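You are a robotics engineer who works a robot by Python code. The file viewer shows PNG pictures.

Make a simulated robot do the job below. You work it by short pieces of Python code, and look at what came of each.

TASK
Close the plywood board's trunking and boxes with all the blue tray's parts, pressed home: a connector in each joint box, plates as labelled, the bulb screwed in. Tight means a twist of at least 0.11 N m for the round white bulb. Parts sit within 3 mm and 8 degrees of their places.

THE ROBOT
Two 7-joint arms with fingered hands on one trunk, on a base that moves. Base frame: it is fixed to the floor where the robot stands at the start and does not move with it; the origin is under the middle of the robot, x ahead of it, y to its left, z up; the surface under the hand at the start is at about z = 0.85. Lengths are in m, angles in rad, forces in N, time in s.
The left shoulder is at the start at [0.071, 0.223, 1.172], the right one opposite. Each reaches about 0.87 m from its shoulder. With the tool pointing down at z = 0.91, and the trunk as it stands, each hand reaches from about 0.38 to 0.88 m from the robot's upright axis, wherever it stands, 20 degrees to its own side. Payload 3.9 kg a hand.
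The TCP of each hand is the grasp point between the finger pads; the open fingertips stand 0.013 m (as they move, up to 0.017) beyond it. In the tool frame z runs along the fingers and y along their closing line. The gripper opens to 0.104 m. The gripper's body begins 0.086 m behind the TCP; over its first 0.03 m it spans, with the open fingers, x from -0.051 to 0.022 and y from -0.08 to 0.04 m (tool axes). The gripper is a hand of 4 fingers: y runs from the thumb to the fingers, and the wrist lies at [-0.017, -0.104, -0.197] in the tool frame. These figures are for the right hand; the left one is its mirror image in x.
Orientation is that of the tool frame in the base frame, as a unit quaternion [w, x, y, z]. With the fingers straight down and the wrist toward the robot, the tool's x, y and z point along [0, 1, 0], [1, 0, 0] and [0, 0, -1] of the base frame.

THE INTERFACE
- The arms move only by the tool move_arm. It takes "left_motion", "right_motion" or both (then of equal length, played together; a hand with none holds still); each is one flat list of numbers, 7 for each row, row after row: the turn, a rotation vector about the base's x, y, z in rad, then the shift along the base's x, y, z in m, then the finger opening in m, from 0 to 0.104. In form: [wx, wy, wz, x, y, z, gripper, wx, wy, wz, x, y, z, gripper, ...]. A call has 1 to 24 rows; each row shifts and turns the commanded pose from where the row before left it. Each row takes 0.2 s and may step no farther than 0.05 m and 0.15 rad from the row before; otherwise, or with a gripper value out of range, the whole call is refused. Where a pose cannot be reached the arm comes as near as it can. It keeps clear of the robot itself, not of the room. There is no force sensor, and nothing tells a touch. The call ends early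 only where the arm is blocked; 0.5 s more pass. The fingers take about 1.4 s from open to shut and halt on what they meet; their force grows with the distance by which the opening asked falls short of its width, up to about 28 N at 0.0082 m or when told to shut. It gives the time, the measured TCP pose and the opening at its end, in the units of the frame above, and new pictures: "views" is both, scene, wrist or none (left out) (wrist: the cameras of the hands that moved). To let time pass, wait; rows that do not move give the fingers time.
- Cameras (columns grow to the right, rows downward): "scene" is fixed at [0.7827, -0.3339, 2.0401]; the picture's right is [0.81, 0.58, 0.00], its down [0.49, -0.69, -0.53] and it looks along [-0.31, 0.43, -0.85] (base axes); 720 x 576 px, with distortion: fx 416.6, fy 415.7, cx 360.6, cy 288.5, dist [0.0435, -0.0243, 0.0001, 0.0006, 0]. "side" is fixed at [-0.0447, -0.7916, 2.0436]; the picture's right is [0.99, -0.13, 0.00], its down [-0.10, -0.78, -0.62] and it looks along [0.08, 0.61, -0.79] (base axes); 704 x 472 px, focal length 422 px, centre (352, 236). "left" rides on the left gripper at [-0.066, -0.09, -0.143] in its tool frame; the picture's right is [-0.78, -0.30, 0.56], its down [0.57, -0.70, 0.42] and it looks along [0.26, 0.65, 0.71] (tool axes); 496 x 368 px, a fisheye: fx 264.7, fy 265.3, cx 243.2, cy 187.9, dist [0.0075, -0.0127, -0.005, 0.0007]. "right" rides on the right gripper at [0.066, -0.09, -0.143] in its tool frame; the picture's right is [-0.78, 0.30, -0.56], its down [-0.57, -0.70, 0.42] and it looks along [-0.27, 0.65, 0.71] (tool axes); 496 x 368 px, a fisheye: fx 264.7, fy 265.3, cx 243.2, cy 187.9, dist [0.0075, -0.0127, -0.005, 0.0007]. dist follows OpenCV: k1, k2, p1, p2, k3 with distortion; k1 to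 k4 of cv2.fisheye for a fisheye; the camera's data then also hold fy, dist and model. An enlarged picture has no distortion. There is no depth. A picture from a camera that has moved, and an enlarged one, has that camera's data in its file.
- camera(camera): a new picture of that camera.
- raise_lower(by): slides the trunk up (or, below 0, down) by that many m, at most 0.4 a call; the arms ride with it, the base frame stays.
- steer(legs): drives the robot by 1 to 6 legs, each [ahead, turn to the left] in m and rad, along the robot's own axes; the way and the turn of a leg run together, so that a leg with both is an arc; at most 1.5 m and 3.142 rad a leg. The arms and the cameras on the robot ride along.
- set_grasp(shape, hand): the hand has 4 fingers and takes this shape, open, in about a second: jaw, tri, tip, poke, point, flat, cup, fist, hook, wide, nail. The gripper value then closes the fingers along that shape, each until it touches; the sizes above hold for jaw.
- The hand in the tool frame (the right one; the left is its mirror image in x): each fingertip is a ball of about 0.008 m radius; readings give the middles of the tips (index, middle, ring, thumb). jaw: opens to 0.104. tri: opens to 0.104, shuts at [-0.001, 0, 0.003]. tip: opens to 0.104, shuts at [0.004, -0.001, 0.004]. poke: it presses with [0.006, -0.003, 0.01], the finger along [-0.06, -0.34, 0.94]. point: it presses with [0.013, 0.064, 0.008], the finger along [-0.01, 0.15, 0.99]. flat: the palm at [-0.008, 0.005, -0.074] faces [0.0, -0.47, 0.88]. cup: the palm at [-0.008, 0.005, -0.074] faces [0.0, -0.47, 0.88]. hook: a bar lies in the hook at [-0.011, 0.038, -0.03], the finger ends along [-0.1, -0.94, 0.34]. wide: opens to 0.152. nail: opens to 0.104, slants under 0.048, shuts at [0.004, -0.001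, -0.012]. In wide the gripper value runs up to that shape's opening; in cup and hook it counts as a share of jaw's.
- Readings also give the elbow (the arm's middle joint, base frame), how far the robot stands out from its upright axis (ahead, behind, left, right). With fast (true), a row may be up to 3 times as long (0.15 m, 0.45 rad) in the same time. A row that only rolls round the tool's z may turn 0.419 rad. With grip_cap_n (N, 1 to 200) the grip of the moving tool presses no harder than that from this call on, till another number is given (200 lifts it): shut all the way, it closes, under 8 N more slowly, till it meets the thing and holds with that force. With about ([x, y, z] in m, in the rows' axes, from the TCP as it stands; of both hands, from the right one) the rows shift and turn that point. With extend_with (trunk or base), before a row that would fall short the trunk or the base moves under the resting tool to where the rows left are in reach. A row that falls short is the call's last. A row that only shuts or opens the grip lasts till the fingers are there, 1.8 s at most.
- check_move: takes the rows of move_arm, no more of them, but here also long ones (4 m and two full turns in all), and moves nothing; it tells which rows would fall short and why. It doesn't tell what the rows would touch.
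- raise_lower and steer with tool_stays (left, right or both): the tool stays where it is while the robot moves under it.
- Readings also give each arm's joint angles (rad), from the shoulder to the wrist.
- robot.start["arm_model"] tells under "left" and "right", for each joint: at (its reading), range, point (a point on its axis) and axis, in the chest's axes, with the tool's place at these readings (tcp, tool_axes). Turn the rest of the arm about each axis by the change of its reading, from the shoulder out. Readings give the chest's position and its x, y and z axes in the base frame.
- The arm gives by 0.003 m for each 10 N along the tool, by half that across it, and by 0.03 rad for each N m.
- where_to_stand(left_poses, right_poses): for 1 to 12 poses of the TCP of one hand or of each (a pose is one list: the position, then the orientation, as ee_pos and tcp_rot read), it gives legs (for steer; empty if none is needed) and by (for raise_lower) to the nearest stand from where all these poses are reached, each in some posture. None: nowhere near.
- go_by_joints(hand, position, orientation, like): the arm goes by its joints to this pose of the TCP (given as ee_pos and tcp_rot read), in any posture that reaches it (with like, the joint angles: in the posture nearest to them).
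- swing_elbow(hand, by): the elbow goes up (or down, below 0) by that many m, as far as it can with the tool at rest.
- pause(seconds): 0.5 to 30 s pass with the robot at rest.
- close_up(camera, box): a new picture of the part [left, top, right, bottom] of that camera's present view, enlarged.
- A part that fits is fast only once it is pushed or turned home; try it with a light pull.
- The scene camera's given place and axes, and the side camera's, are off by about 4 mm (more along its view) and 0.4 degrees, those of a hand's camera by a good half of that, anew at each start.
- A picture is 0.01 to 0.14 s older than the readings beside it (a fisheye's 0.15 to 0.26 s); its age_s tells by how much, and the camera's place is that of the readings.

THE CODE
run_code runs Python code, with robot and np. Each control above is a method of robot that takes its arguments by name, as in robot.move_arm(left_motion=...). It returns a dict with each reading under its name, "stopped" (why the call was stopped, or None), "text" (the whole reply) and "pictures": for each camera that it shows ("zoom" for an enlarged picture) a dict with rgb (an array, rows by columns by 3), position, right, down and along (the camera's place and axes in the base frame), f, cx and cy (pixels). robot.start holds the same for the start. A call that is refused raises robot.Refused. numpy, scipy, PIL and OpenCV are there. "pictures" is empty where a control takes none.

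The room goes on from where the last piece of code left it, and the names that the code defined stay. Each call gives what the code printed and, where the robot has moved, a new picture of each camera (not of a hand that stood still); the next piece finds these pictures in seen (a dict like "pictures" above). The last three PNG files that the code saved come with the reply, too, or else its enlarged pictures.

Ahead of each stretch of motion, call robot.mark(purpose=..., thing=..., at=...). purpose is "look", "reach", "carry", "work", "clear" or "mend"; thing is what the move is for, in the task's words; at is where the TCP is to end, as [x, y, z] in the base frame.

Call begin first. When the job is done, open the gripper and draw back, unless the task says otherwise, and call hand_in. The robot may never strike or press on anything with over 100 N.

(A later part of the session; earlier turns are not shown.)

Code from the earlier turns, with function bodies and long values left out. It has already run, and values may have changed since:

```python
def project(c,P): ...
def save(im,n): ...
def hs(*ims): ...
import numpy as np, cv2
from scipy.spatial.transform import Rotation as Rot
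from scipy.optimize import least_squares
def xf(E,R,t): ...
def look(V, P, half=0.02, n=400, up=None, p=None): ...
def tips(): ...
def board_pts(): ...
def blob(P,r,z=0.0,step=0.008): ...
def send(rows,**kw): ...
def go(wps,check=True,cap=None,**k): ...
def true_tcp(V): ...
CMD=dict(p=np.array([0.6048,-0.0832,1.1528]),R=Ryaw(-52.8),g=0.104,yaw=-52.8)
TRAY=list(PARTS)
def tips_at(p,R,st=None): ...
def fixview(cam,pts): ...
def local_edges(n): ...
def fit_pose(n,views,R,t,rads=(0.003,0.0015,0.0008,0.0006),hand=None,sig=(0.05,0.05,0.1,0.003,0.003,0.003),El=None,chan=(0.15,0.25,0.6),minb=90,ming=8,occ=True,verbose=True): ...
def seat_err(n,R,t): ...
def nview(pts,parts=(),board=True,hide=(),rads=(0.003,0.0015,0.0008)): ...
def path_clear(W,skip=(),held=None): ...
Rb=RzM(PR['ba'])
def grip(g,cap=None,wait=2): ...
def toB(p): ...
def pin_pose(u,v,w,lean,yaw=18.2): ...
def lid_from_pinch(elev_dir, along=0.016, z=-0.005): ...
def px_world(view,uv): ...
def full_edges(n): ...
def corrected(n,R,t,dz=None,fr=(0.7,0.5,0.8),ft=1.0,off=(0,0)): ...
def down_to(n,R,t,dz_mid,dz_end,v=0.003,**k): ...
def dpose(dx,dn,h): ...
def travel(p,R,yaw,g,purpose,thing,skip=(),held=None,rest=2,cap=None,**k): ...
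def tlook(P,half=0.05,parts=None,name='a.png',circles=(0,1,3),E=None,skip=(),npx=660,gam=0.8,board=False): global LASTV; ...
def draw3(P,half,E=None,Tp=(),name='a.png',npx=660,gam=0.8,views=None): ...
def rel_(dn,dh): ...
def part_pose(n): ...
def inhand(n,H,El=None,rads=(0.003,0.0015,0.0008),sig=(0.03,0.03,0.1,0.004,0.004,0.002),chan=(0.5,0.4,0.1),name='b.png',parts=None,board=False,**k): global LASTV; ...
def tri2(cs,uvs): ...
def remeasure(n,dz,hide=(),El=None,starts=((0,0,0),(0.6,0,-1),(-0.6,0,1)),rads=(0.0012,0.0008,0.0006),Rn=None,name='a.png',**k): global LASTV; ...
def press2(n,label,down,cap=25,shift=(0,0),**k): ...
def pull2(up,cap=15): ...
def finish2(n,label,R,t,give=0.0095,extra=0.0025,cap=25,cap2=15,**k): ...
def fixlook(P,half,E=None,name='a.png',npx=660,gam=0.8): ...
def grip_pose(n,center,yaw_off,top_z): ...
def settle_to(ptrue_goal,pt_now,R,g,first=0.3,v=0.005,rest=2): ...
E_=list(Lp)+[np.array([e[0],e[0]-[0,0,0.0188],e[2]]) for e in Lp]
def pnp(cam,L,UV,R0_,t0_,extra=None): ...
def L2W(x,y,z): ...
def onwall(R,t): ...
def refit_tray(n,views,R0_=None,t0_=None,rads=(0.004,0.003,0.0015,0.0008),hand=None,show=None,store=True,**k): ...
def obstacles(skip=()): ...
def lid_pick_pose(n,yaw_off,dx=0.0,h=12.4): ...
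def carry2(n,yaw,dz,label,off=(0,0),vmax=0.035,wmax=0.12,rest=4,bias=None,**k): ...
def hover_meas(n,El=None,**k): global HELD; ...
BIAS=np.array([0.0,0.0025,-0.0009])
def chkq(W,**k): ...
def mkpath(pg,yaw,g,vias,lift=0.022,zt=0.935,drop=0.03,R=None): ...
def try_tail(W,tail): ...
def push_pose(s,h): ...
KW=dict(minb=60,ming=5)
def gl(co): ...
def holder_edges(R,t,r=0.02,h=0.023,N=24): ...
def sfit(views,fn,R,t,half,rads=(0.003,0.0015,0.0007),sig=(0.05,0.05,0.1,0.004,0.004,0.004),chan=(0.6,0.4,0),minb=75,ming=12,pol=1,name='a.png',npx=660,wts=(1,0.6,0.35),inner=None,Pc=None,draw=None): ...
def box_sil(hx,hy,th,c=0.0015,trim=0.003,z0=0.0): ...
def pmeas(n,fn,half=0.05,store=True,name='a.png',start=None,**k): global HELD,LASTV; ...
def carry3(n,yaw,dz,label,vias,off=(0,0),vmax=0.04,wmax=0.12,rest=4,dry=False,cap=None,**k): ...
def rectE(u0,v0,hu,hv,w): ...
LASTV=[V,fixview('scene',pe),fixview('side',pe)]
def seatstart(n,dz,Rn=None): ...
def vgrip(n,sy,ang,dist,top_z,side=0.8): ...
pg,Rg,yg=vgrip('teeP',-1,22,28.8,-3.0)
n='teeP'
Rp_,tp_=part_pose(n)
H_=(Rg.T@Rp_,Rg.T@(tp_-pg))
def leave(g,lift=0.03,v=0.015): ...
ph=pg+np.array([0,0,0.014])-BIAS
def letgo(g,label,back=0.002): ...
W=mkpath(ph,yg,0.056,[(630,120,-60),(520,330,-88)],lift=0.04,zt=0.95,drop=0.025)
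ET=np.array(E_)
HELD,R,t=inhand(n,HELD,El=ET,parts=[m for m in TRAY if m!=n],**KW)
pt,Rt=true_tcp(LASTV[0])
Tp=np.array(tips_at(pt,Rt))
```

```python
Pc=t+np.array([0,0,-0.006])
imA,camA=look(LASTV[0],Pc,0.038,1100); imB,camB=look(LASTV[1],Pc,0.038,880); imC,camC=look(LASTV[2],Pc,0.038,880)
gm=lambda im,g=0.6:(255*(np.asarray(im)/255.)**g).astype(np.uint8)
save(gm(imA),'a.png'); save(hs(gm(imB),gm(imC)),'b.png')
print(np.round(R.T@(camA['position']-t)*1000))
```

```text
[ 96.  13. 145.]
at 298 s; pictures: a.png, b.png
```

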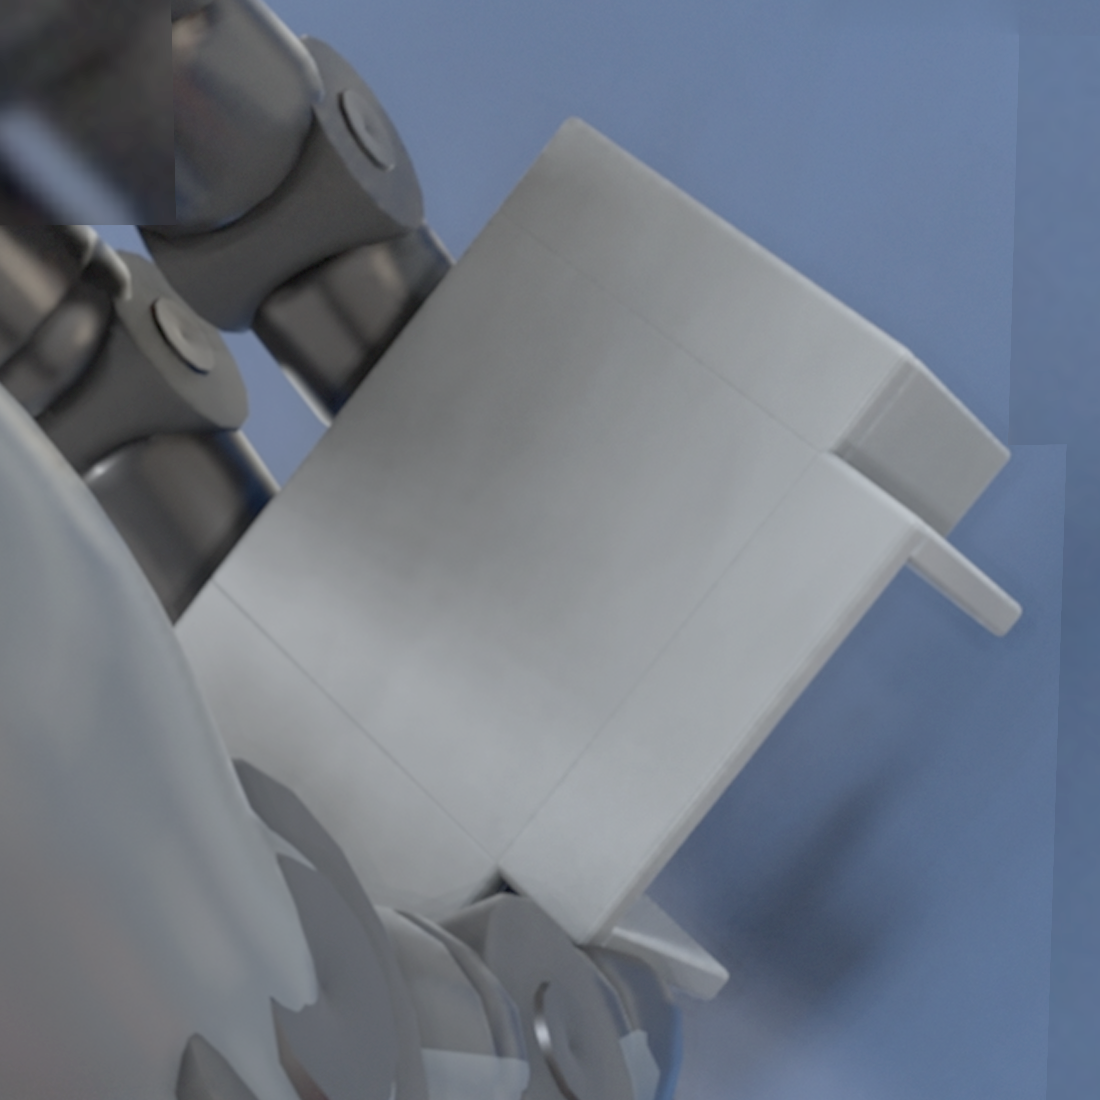

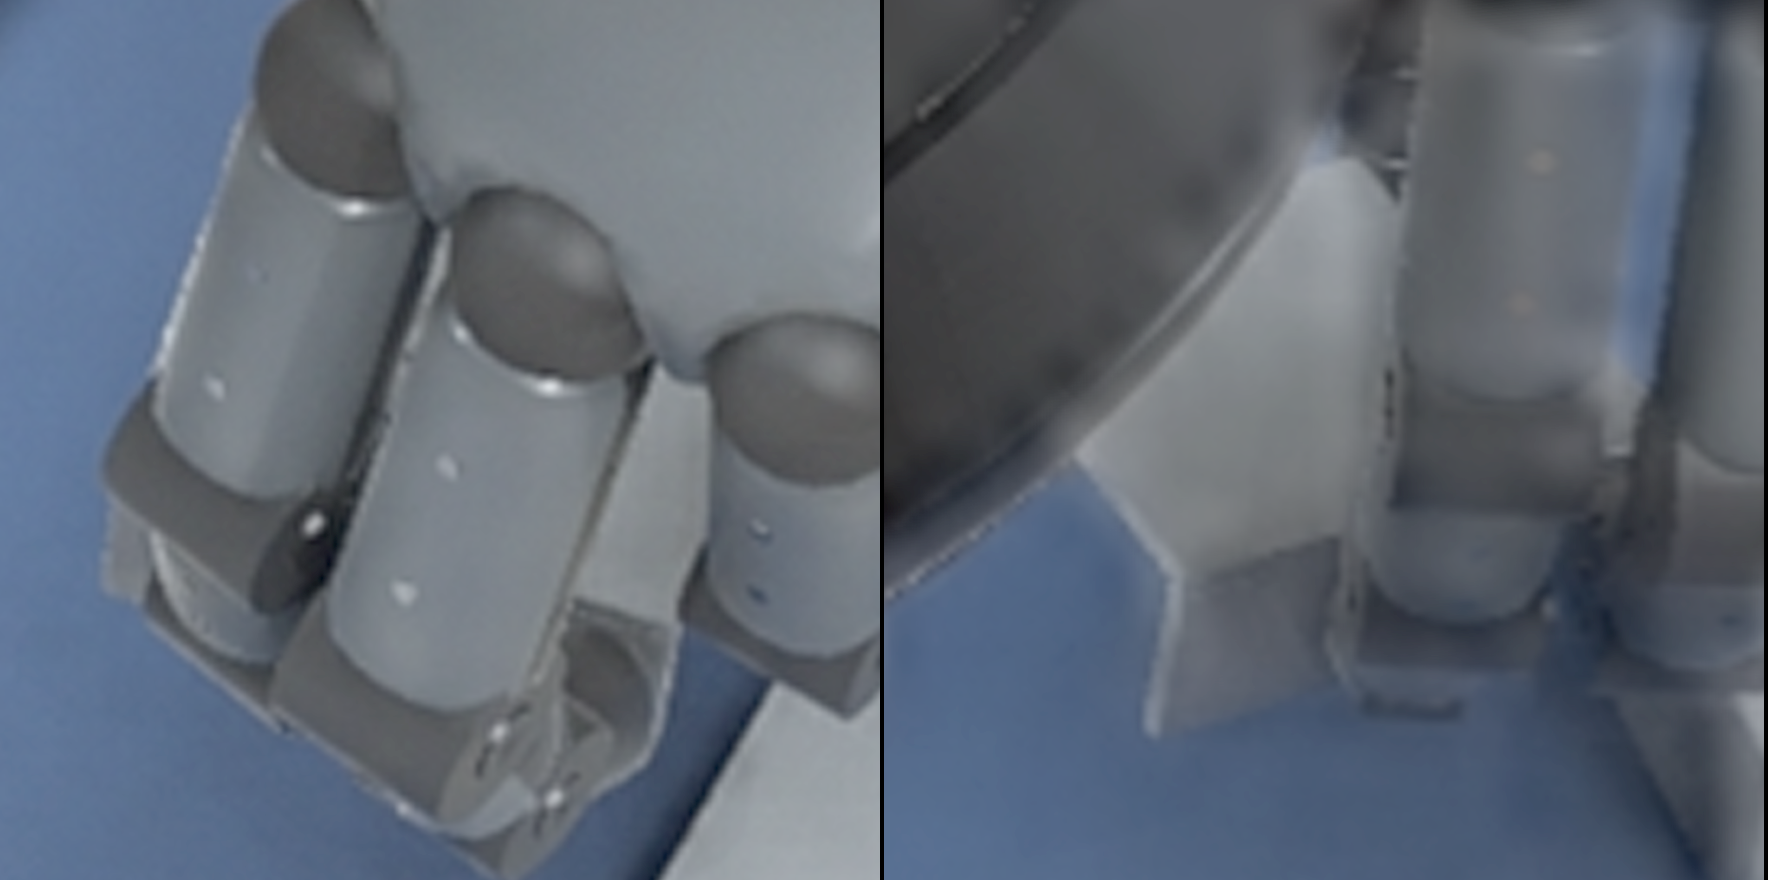

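```python
def mpnp(obs,R0_,t0_,sig=(0.1,0.1,0.1,0.01,0.01,0.01)):
    """obs: list of (cam, weight, [(local mm, uv)...])"""
    def fr(x):
        Rr=Rot.from_rotvec(x[:3]).as_matrix()@R0_; out=[]
        for cam,w,pts in obs:
            Lm=np.array([q[0] for q in pts])/1000.; U=np.array([q[1] for q in pts],float); P=Lm@Rr.T+t0_+x[3:]
            sc=np.linalg.norm(P[0]-cam['position'])/cam['f']*1000
            out.append(((project(cam,P)-U)*sc*w/0.15).ravel())
        return np.concatenate(out+[x/np.array(sig)])
    s=least_squares(fr,np.zeros(6),loss='soft_l1',x_scale=[1,1,1,.03,.03,.03]); x=s.x
    sd=np.sqrt(np.diag(np.linalg.pinv(s.jac.T@s.jac)))
    print(' res mm*w',np.round(s.fun[:-6]*0.15,2).tolist(),'\n moved',np.round(np.degrees(x[:3]),2),np.round(x[3:]*1000,2),'sd',np.round(np.degrees(sd[:3]),2),np.round(sd[3:]*1000,2))
    return Rot.from_rotvec(x[:3]).as_matrix()@R0_,t0_+x[3:]
a_,b_,h_=16.85,24.97,-18.78
oA=[((a_,-a_,0),(498,866)),((a_,a_,0),(822,449)),((-a_,-a_,0),(214,579)),((-a_,a_,0),(503,210)),((-a_,b_,0),(572,113)),((a_,b_,0),(909,353)),((a_,b_,h_),(1013,453)),((b_,a_,0),(925,522)),((b_,a_,h_),(1025,609)),((b_,a_-2,h_),(1002,639)),((b_,-a_+2,h_),(732,975)),((b_,-a_,h_),(709,1004))]
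oB=[((-a_,-b_,0),(673,626)),((-a_,b_,h_),(103,590))]
oC=[((-a_,b_,0),(296,580)),((-a_,b_,h_),(276,737)),((b_,-a_,0),(471,158))]
R3,t3=mpnp([(camA,1,oA)],R,t); print(np.round(Rt.T@(t3-pt)*1000,2),np.round(np.degrees(Rot.from_matrix(R3@Rp_.T).as_rotvec()),2))
R3,t3=mpnp([(camA,1,oA),(camB,0.5,oB),(camC,0.3,oC)],R,t); print(np.round(Rt.T@(t3-pt)*1000,2),np.round(np.degrees(Rot.from_matrix(R3@Rp_.T).as_rotvec()),2))
```

```text
res mm*w [0.02, 0.12, 0.39, 0.23, -0.09, 0.12, 0.03, -0.26, 0.17, 0.07, -0.01, -0.15, -0.05, 0.01, -0.44, -0.06, -0.12, 0.13, 0.15, -0.3, -0.2, 0.09, 0.1, -0.31] 
 moved [ 2.99  0.61 -0.22] [ 0.13 -0.14  0.41] sd [0.39 0.42 0.25] [0.11 0.24 0.39]
[-13.36   2.21  -3.35] [ 0.53 -0.14 -0.13]
 res mm*w [0.03, 0.15, 0.46, 0.2, -0.2, 0.12, -0.01, -0.3, 0.15, 0.03, 0.08, -0.18, -0.04, 0.03, -0.33, -0.09, -0.1, 0.15, 0.17, -0.28, -0.21, 0.15, 0.08, -0.24, 0.12, 0.11, -0.17, 0.02, 0.16, -0.0, -0.16, 0.04, 0.06, -0.14] 
 moved [ 2.91  0.34 -0.11] [0.05 0.05 0.73] sd [0.39 0.35 0.19] [0.09 0.12 0.19]
[-13.46   2.03  -3.67] [ 0.45 -0.42 -0.02]
at 298 s; pictures: none, as the robot has not moved
```

```python
HELD=(Rt.T@R3,Rt.T@(t3-pt)); TRAY.remove('teeP')
def hview(n,half=0.04,dzc=-0.006,El=None,name='a.png',gam=0.7):
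    """hand view registered to the board; the held part drawn where the hand pose puts it"""
    global LASTV
    t=CMD['p']+BIAS+CMD['R']@HELD[1]; pe=blob(t,half)
    V=nview(np.concatenate([pe,board_pts()]),hide=(n,)); p,Rt=true_tcp(V)
    LASTV=[V,fixview('scene',pe),fixview('side',pe)]
    R,t=Rt@HELD[0],p+Rt@HELD[1]; seat_err(n,R,t)
    draw3(t+np.array([0,0,dzc]),half,xf(local_edges(n) if El is None else El,R,t),name=name,gam=gam)
    return R,t
if carry3(n,-14,0.0215,'tee',[(560,340,-72),(720,140,-30)],lift=0.02,zt=0.94,drop=0.025,vmax=0.035,wmax=0.11):
    R,t=hview(n,El=ET)
```

```text
rows 19 15 28 37 46 58 58 58 58 59 58 43 23 16 34 29 18 10:runC 6:runC 6:runC
t 303.1 tcp [828.2  -5.7 900.2] yaw -13.81 tilt [-0.56 -0.59] gap 30.3 q [-0.01  0.54  0.47  1.59  0.32 -1.18  0.3 ] elbow [0.4  0.14 1.03] chest z 1.271
   read-cmd [-1.5  4.6 -0.9] dyaw 0.00
tips [[-8.7, 23.8, 3.7], [10.1, 16.1, 4.1], [30.1, -4.9, -63.9], [-0.1, -29.1, 2.6]]
L115 279 med 0.041 d [-0.38 -4.09  0.08 -1.52  4.26  0.04]
L115 seen-cmd [-1.56  4.11 -1.07] rot [ 2.5 -2.7  1.9]
  teeP off seat (u,v,w) mm [-1.32  1.79 21.3 ] rot (u,v,w) deg [ 0.12 -0.17  0.11]
at 303 s; pictures: scene, left, side, a.png
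```

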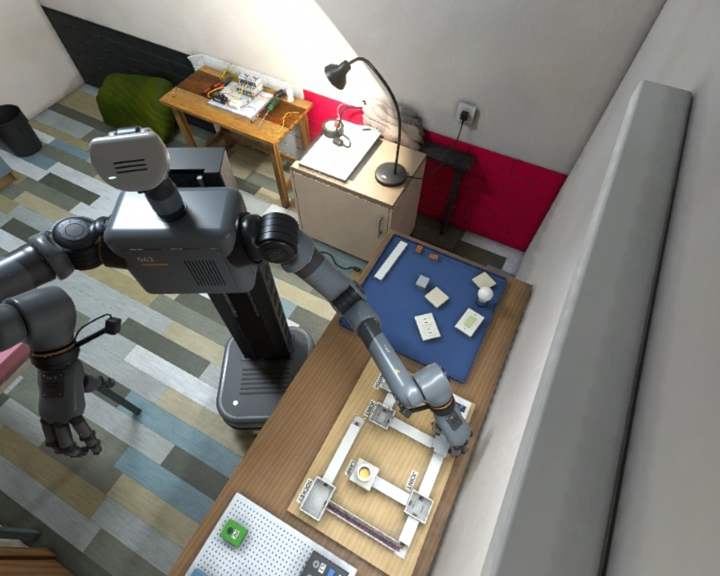

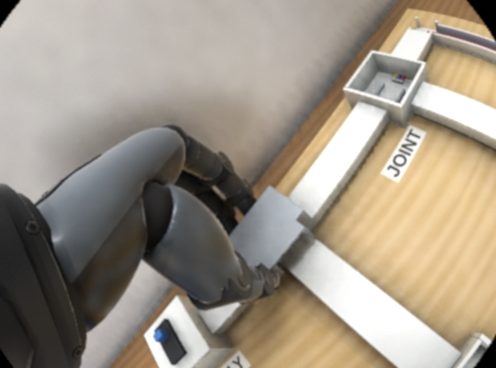

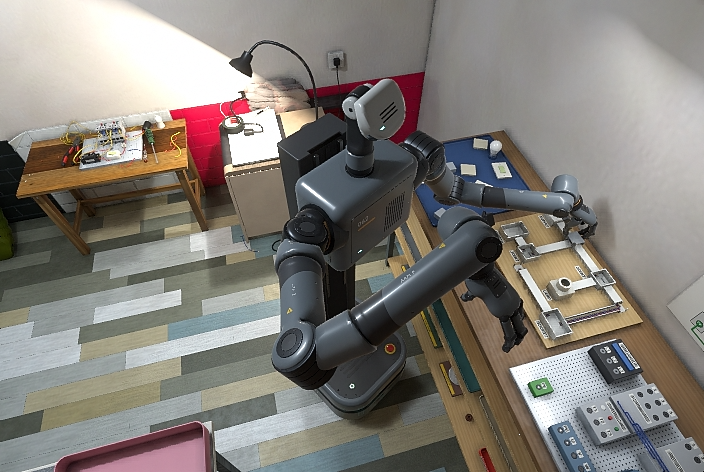

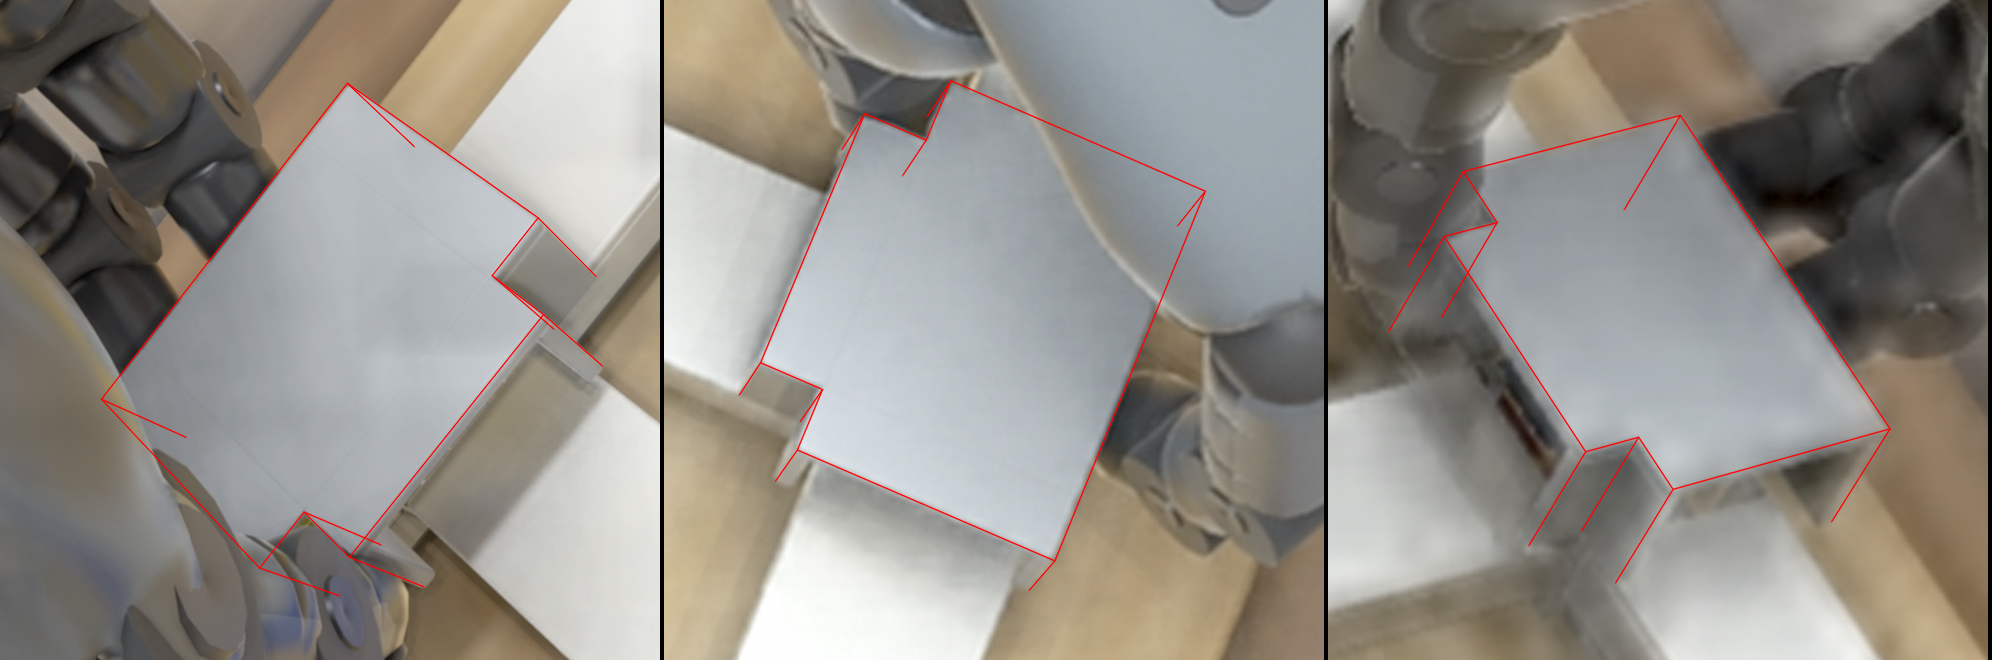

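```python
p1,R1=corrected(n,R,t,0.018,fr=(0,0,0))
go([(p1,R1,0.0,0.004,CMD['yaw'])],rest=4,blend=False)
R,t=hview(n,El=ET)
R2,t2=fit_pose(n,LASTV,R,t,hand=true_tcp(LASTV[0]),rads=(0.001,0.0006),sig=(0.005,0.005,0.02,0.001,0.001,0.0005),chan=(-0.3,0,1.0),minb=30,ming=4); seat_err(n,R2,t2)
```

```text
t 304.2 tcp [829.2  -8.9 896.8] yaw -13.81 tilt [-0.56 -0.59] gap 30.3 q [-0.    0.54  0.46  1.57  0.32 -1.17  0.3 ] elbow [0.4  0.14 1.03] chest z 1.271
   read-cmd [-2.  3. -1.] dyaw 0.00
L116 269 med 0.041 d [-0.42 -3.68  0.48 -0.35  3.71 -0.6 ]
L116 seen-cmd [-2.26  2.85 -1.01] rot [ 2.5 -2.3  1.5]
  teeP off seat (u,v,w) mm [-0.87 -1.16 18.06] rot (u,v,w) deg [ 0.13 -0.15  0.09]
 fit teeP [('left', [19, 4, 4, 21, 16, 0, 0, 0], 0.03), ('scene', [18, 4, 4, 21, 11, 0, 0, 0], 0.08), ('side', [19, 4, 4, 21, 18, 12, 0, 0], 0.05)] moved deg [ 0.05  0.01 -0.24] mm [-0.17  0.12 -0.15] sd [0.19 0.14 0.15] [0.07 0.04 0.1 ]
  teeP off seat (u,v,w) mm [-1.02 -1.02 17.91] rot (u,v,w) deg [ 0.18 -0.14 -0.15]
at 304 s; pictures: scene, left, side, a.png
```

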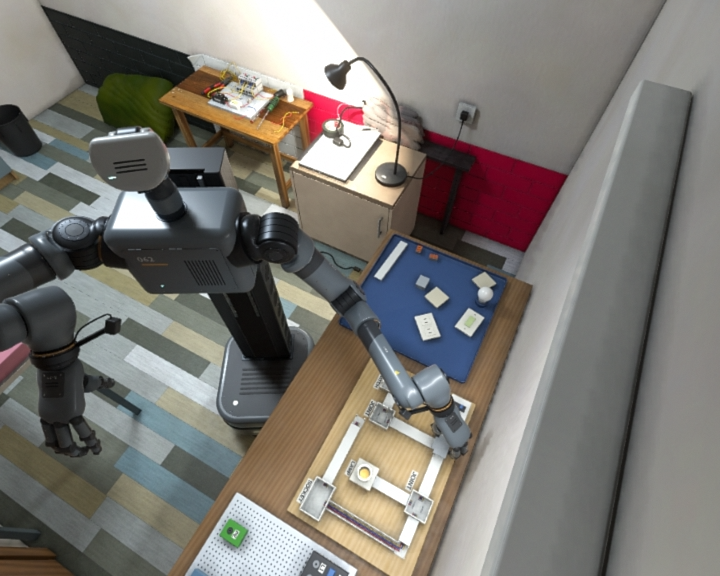

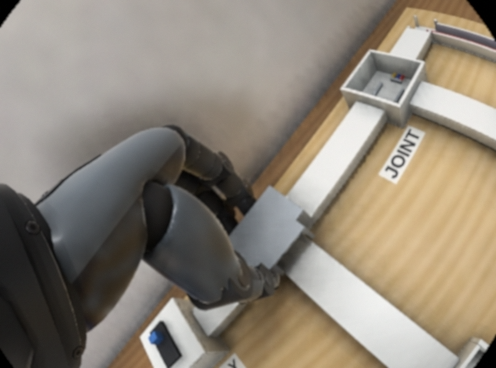

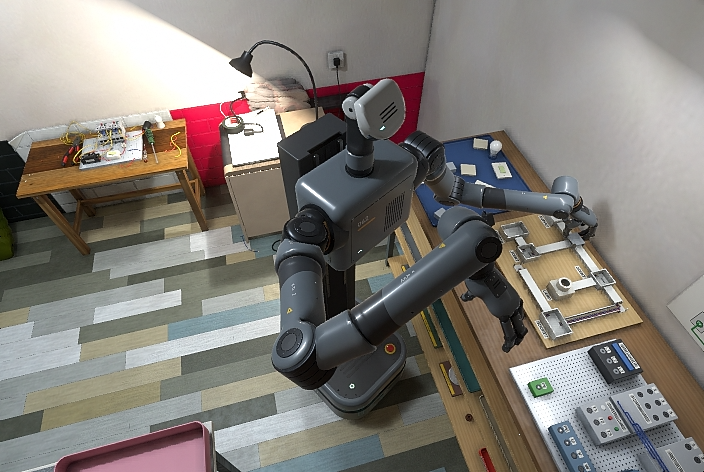

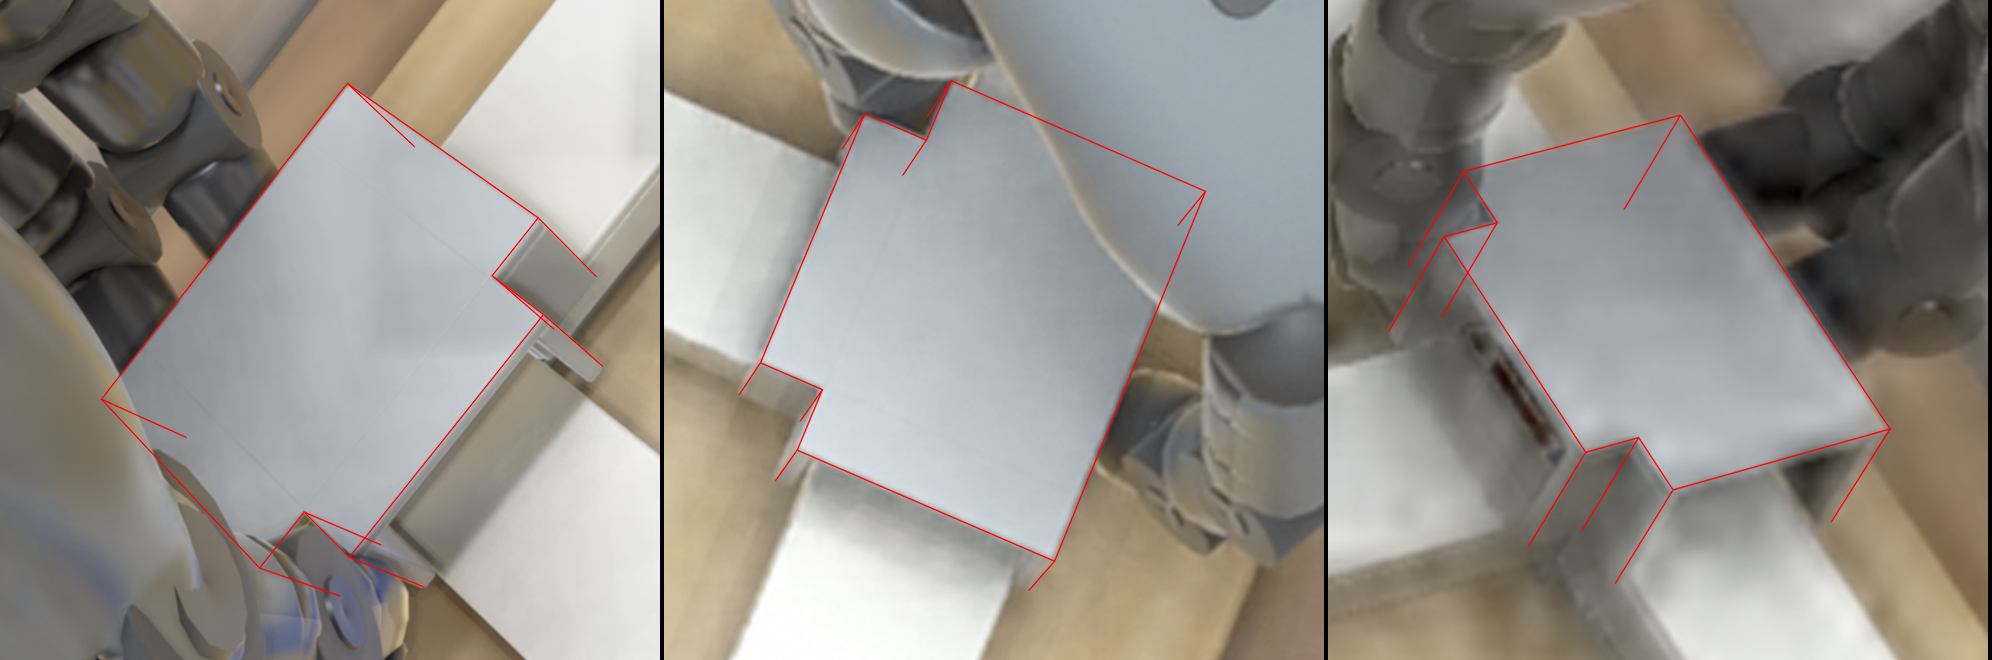

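```python
tm=(t+t2)/2
p1,R1=corrected(n,R,tm,0.0173,fr=(0,0,0),ft=0.85)
go([(p1,R1,0.0,0.004,CMD['yaw']),(p1-np.array([0,0,0.003]),R1,0.0,0.0015,CMD['yaw'])],rest=3,blend=False)
R,t=hview(n,El=ET)
FK=dict(rads=(0.001,0.0006),sig=(0.01,0.01,0.02,0.001,0.001,0.001),chan=(-0.3,0,1.0),minb=30,ming=4)
R2,t2=fit_pose(n,LASTV,R,t,hand=true_tcp(LASTV[0]),**FK); seat_err(n,R2,t2)
```

```text
t 305.5 tcp [831.2  -7.1 895.6] yaw -13.81 tilt [-0.56 -0.59] gap 30.4 q [ 0.    0.54  0.46  1.56  0.32 -1.16  0.3 ] elbow [0.4  0.14 1.03] chest z 1.271
   read-cmd [-0.7  3.8  1.5] dyaw 0.00
L117 263 med 0.047 d [-0.32 -3.85  0.21 -1.72  2.09 -1.2 ]
L117 seen-cmd [-1.16  2.57  0.88] rot [ 2.4 -2.5  1.7]
  teeP off seat (u,v,w) mm [ 0.99 -0.66 16.26] rot (u,v,w) deg [ 0.12 -0.16  0.1 ]
 fit teeP [('left', [20, 4, 4, 21, 16, 0, 0, 0], 0.05), ('scene', [20, 4, 4, 21, 11, 0, 0, 0], 0.08), ('side', [18, 4, 4, 21, 18, 13, 0, 0], 0.05)] moved deg [-0.08  0.67 -1.03] mm [-0.29  0.36  0.36] sd [0.23 0.16 0.15] [0.07 0.04 0.1 ]
  teeP off seat (u,v,w) mm [ 0.75 -0.26 16.62] rot (u,v,w) deg [ 0.13  0.51 -0.93]
at 306 s; pictures: scene, side, a.png
```

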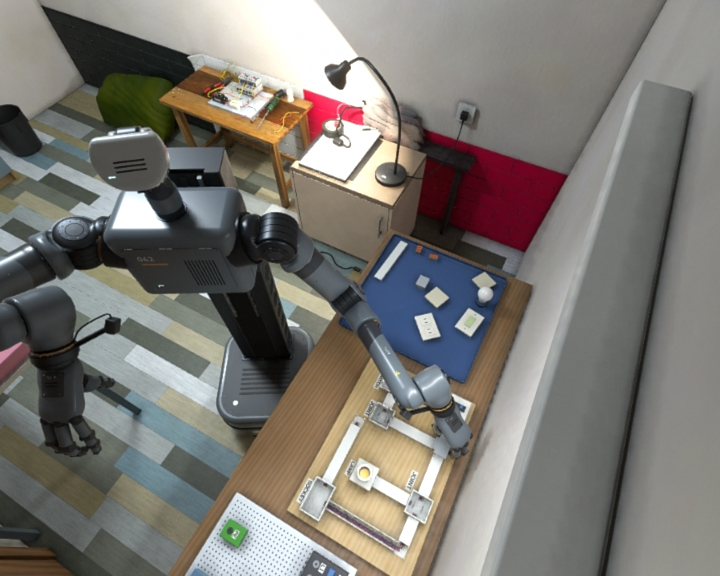

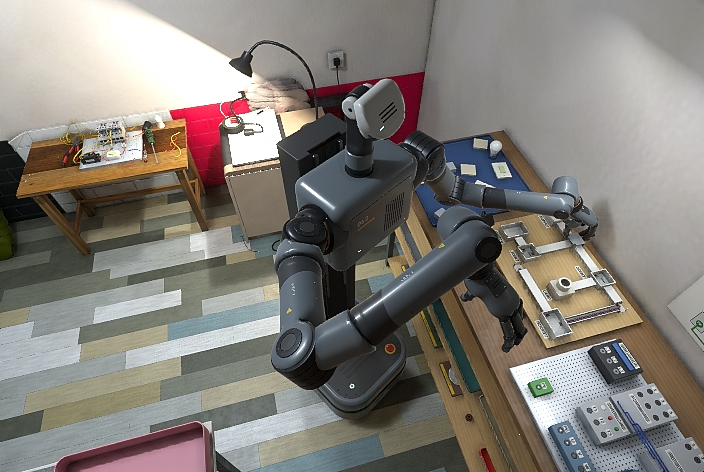

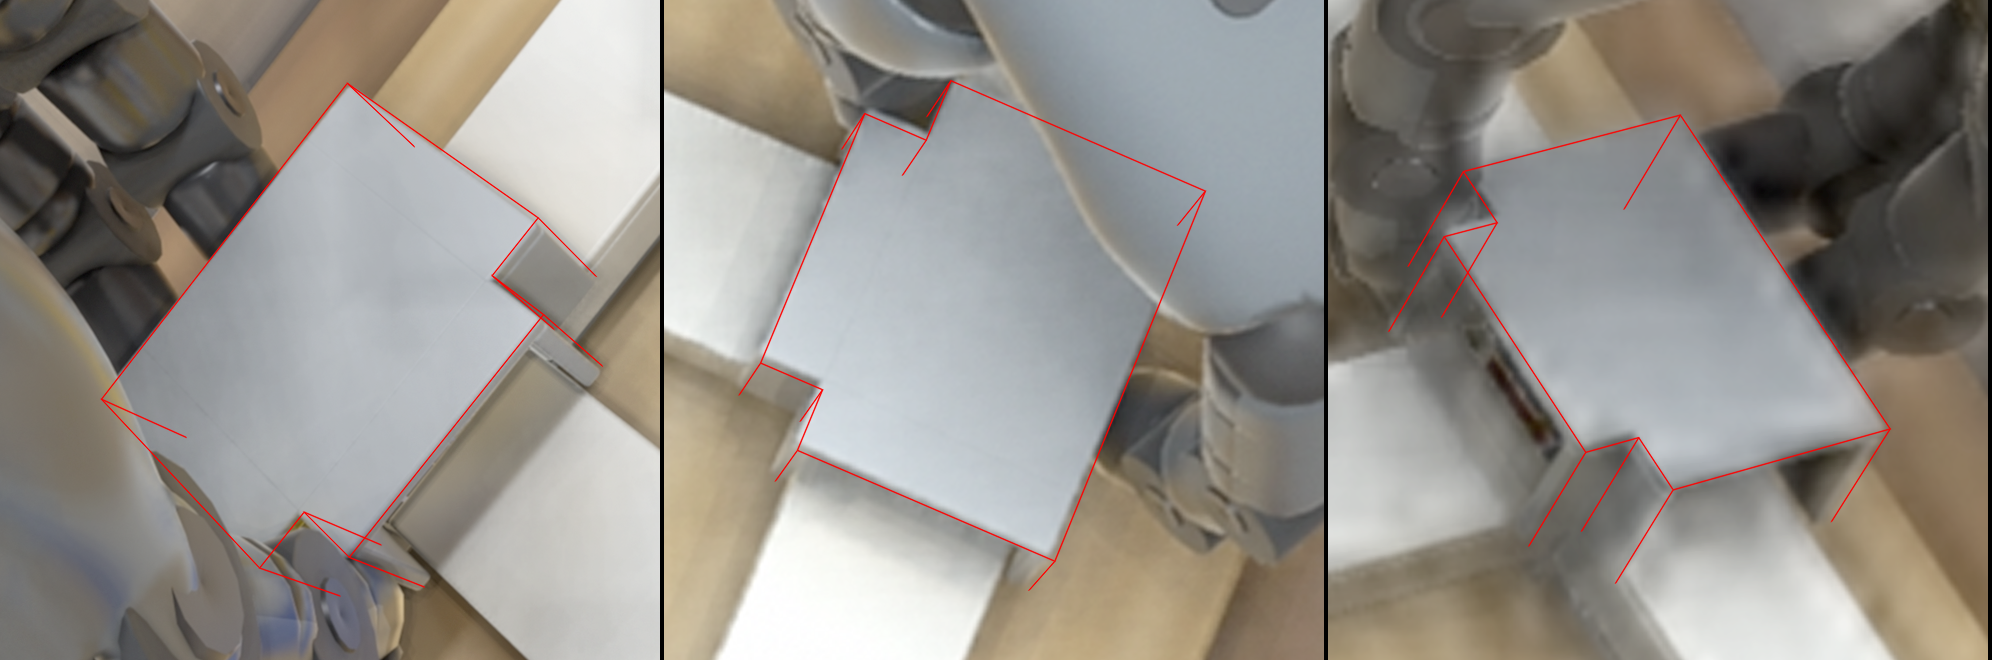

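```python
p1=CMD['p']+Rb@np.array([-0.0013,0.0003,0.0012])
go([(p1,CMD['R'],0.0,0.004,CMD['yaw']),(p1,CMD['R'],0.0,0.004,CMD['yaw']),(p1-np.array([0,0,0.0025]),CMD['R'],0.0,0.0013,CMD['yaw'])],rest=3,blend=False)
R,t=hview(n,El=ET)
R2,t2=fit_pose(n,LASTV,R,t,hand=true_tcp(LASTV[0]),**FK); seat_err(n,R2,t2)
```

```text
t 306.8 tcp [830.   -8.3 892.2] yaw -13.80 tilt [-0.65 -0.66] gap 30.4 q [-0.01  0.53  0.46  1.57  0.31 -1.15  0.3 ] elbow [0.4  0.13 1.03] chest z 1.271
   read-cmd [-0.6  2.5 -0.6] dyaw 0.00
L118 262 med 0.041 d [-0.22 -5.15 -1.66 -0.72  3.09 -0.31]
L118 seen-cmd [-1.54  2.68 -0.75] rot [ 1.7 -3.7  3.5]
  teeP off seat (u,v,w) mm [-0.65 -0.2  13.35] rot (u,v,w) deg [ 0.07 -0.22  0.2 ]
 fit teeP [('left', [20, 4, 4, 21, 16, 0, 0, 0], 0.06), ('scene', [20, 4, 4, 21, 11, 0, 0, 0], 0.11), ('side', [20, 4, 4, 21, 18, 8, 0, 0], 0.08)] moved deg [-0.41  0.01 -0.17] mm [0.02 0.27 0.34] sd [0.25 0.16 0.15] [0.07 0.04 0.11]
  teeP off seat (u,v,w) mm [-0.59  0.06 13.69] rot (u,v,w) deg [-0.34 -0.16  0.04]
at 307 s; pictures: scene, left, side, a.png
```

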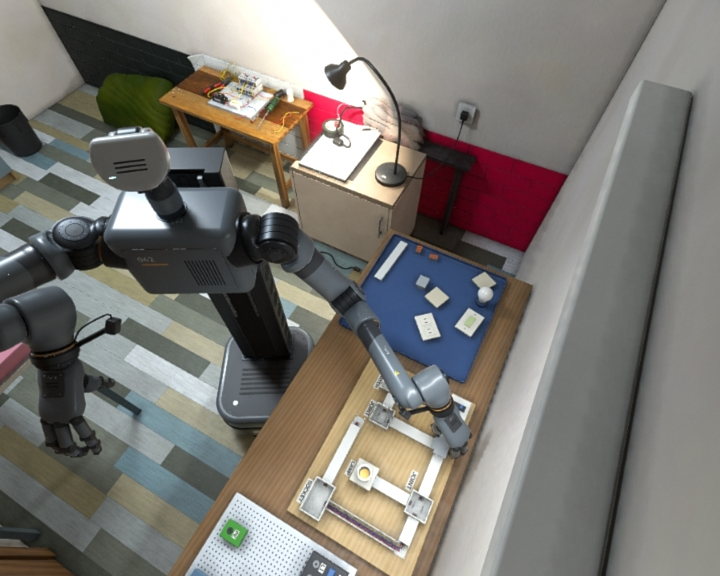

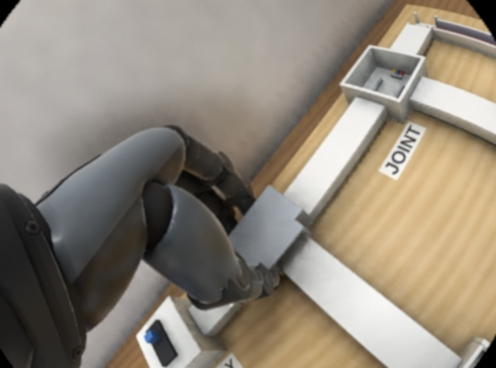

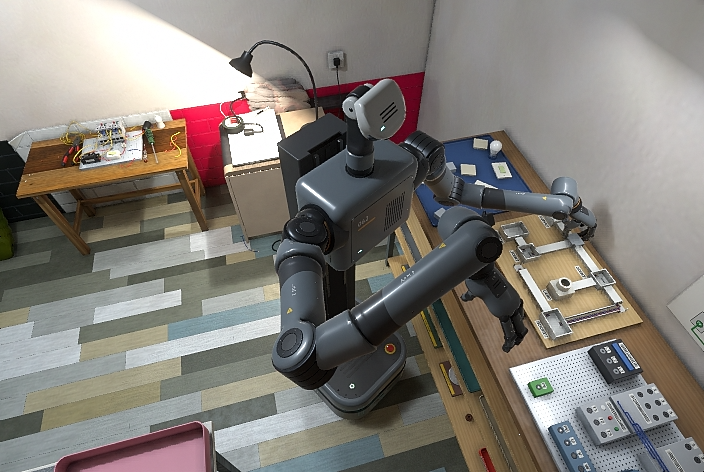

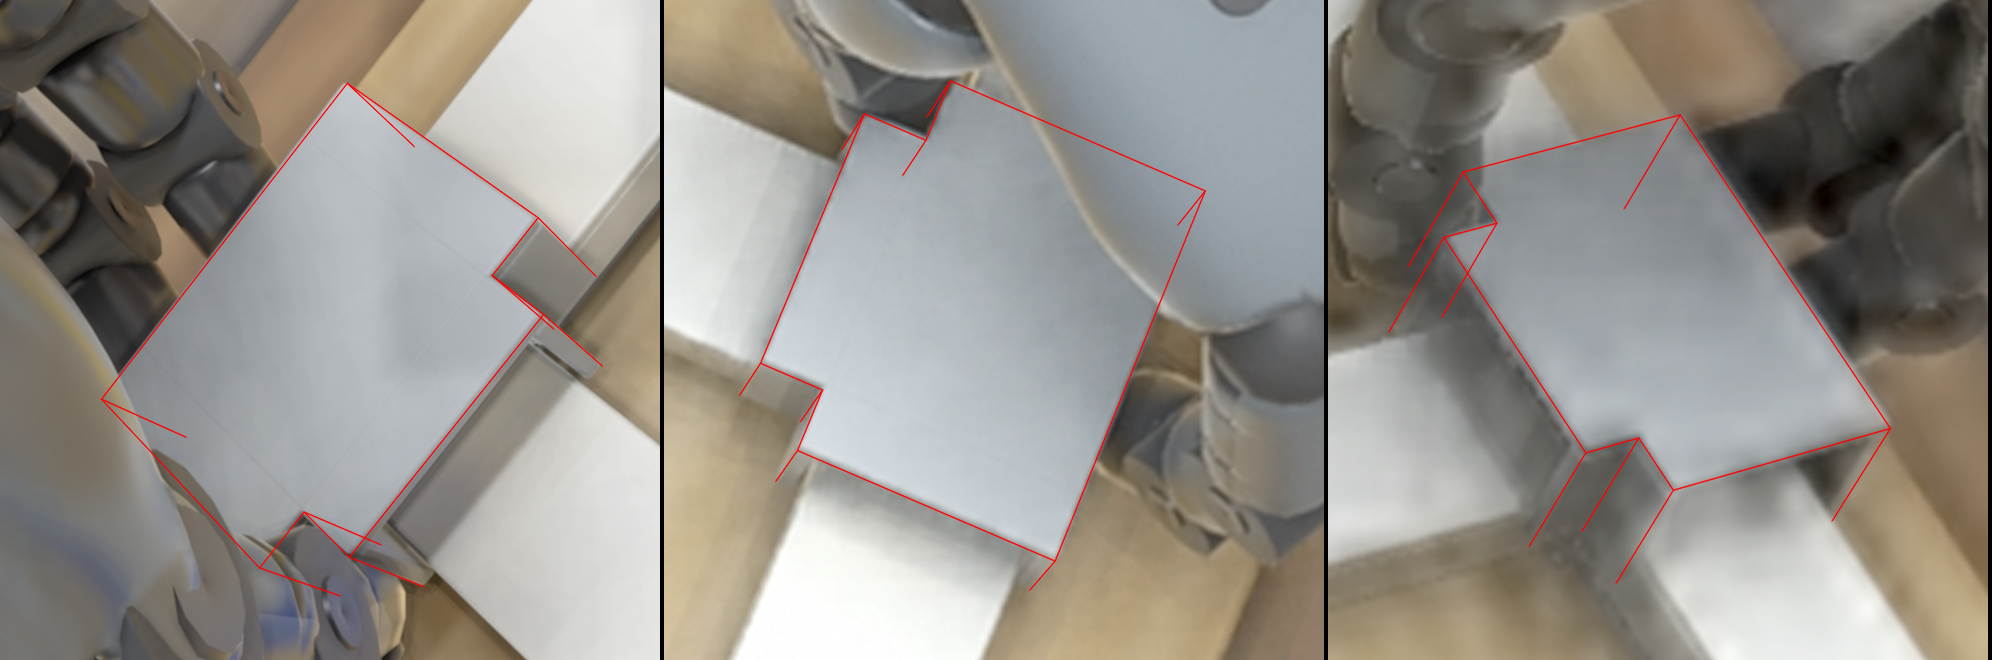

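```python
p1=CMD['p']+Rb@np.array([0.0004,0,-0.0115])
go([(p1,CMD['R'],0.0,0.004,CMD['yaw'])],rest=0,blend=False)
press2(n,'tee',0.002+0.0075,cap=20); tips()
def fmeas(n,dz,El=None,name='a.png',half=0.04):
    global LASTV
    Rs,ts=seatstart(n,dz); pe=blob(ts,half)
    V=nview(np.concatenate([pe,board_pts()]),hide=(n,)); hand=true_tcp(V)
    LASTV=[V,fixview('scene',pe),fixview('side',pe)]
    R,t=fit_pose(n,LASTV,Rs,ts,hand=hand,rads=(0.002,0.001,0.0006),sig=(0.03,0.03,0.03,0.001,0.001,0.002),chan=(-0.3,0,1.0),minb=30,ming=4); seat_err(n,R,t)
    print('  in hand',np.round(hand[1].T@(t-hand[0])*1000,2),'was',np.round(HELD[1]*1000,2))
    draw3(t+np.array([0,0,-0.006]),half,xf(local_edges(n) if El is None else El,R,t),name=name,gam=0.7)
    return R,t
R,t=fmeas(n,0.001,ET)
```

```text
t 307.7 tcp [829.8  -8.2 880. ] yaw -13.81 tilt [-0.63 -0.49] gap 30.3 q [-0.    0.52  0.45  1.54  0.3  -1.12  0.3 ] elbow [0.4  0.14 1.03] chest z 1.271
   read-cmd [-1.2  2.5 -1.3] dyaw 0.00
t 309.2 tcp [830.5  -7.1 876.3] yaw -13.55 tilt [-0.67 -0.82] gap 28.4 q [-0.    0.52  0.45  1.52  0.3  -1.11  0.3 ] elbow [0.4  0.14 1.03] chest z 1.270
   give 4.5
tips [[-9.3, 22.7, 3.1], [10.1, 16.1, 4.1], [30.1, -4.9, -63.9], [0.2, -27.6, 3.4]]
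L119 248 med 0.054 d [ 1.27 -6.24 -3.05 -4.91 -0.03 -4.98]
L119 seen-cmd [-1.14  2.89  6.24] rot [ 0.7 -5.6  4.2]
 fit teeP [('left', [18, 4, 4, 21, 13, 0, 0, 0], 0.03), ('scene', [18, 4, 4, 21, 8, 0, 0, 0], 0.2), ('side', [18, 4, 4, 21, 15, 3, 0, 0], 0.08)] moved deg [-0.25  0.37 -0.42] mm [ 0.2   0.29 -0.84] sd [0.32 0.18 0.19] [0.09 0.04 0.14]
  teeP off seat (u,v,w) mm [0.24 0.26 0.16] rot (u,v,w) deg [-0.2   0.4  -0.42]
  in hand [-13.17   1.99  -4.49] was [-13.46   2.03  -3.67]
at 309 s; pictures: scene, left, side, a.png
```

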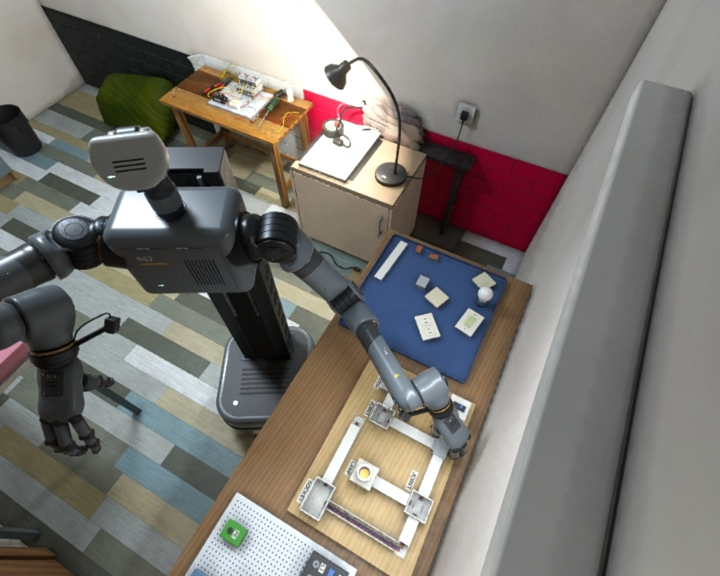

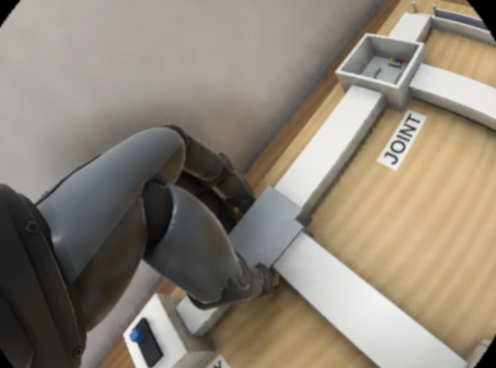

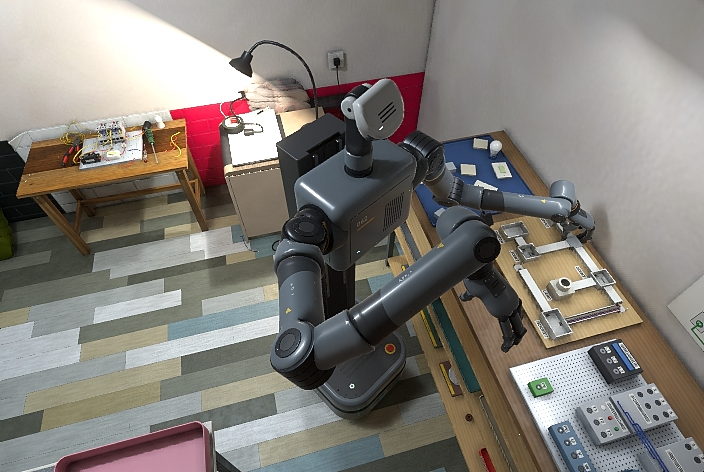

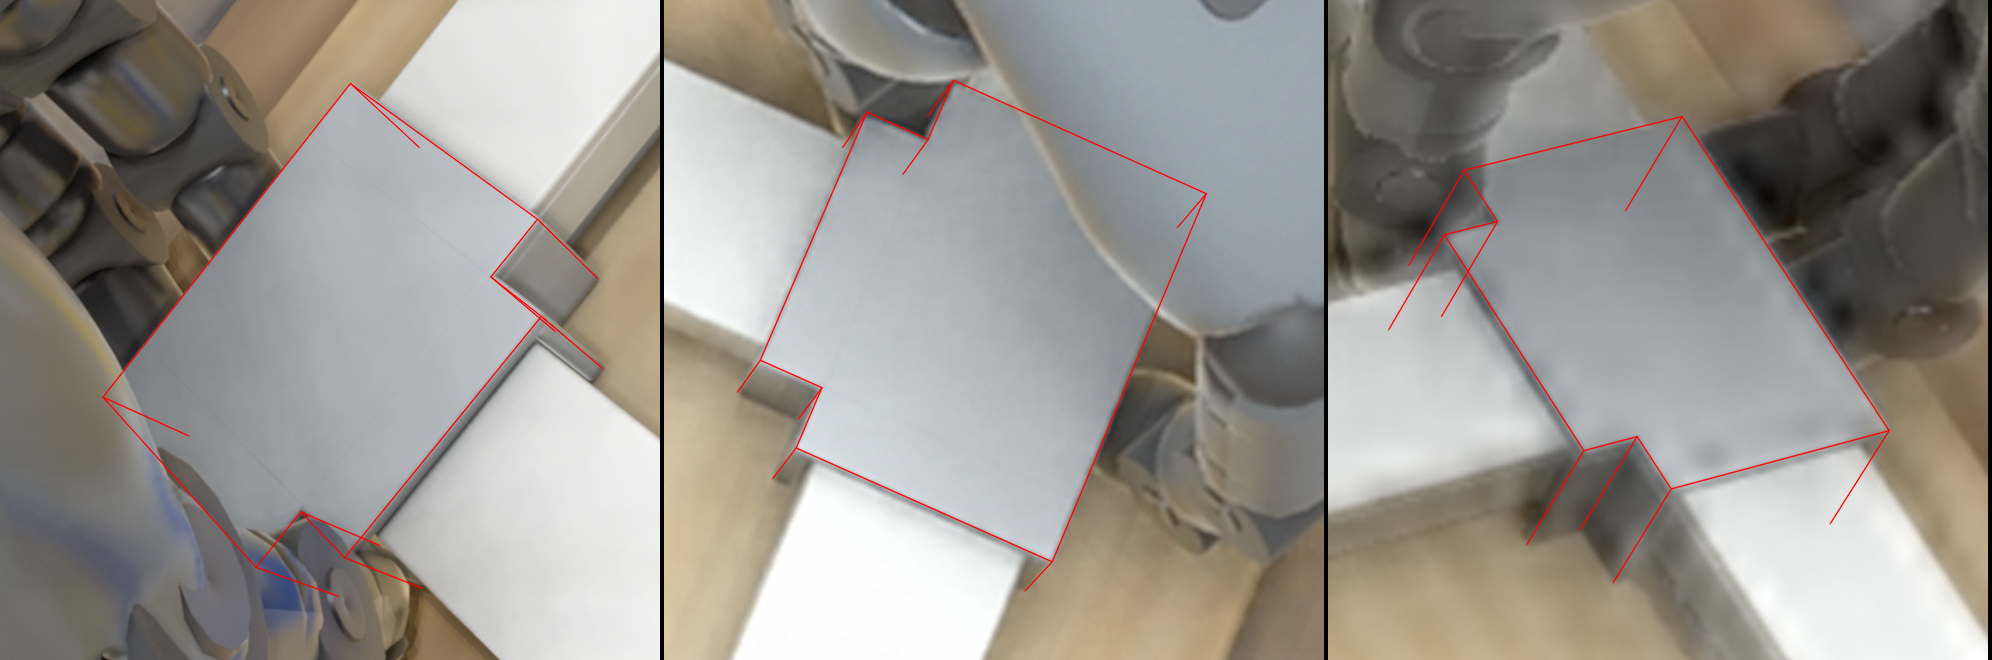

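```python
pull2(0.0074+0.003,cap=14); tips()
R,t=fmeas(n,0.001,ET)
```

```text
t 310.5 tcp [830.1  -8.3 879.8] yaw -13.64 tilt [-0.54 -0.43] gap 27.8 q [-0.01  0.52  0.45  1.54  0.3  -1.13  0.3 ] elbow [0.4  0.14 1.03] chest z 1.272
   give -2.4
tips [[-9.6, 24.5, 3.7], [10.1, 16.1, 4.1], [30.1, -4.9, -63.9], [0.2, -27.6, 3.4]]
L120 251 med 0.036 d [-3.25 -3.8  -0.95  0.09  4.21  1.11]
L120 seen-cmd [-1.54  3.05 -2.68] rot [ 2.9 -0.6  4.1]
 fit teeP [('left', [18, 4, 4, 21, 14, 0, 0, 0], 0.02), ('scene', [18, 4, 4, 21, 10, 0, 0, 0], 0.22), ('side', [18, 4, 4, 21, 15, 3, 0, 0], 0.06)] moved deg [-0.09  0.24 -0.39] mm [ 0.18  0.31 -0.78] sd [0.32 0.18 0.19] [0.09 0.04 0.14]
  teeP off seat (u,v,w) mm [0.22 0.28 0.22] rot (u,v,w) deg [-0.05  0.25 -0.39]
  in hand [-13.2    2.36  -3.09] was [-13.46   2.03  -3.67]
at 311 s; pictures: scene, right, side, a.png
```

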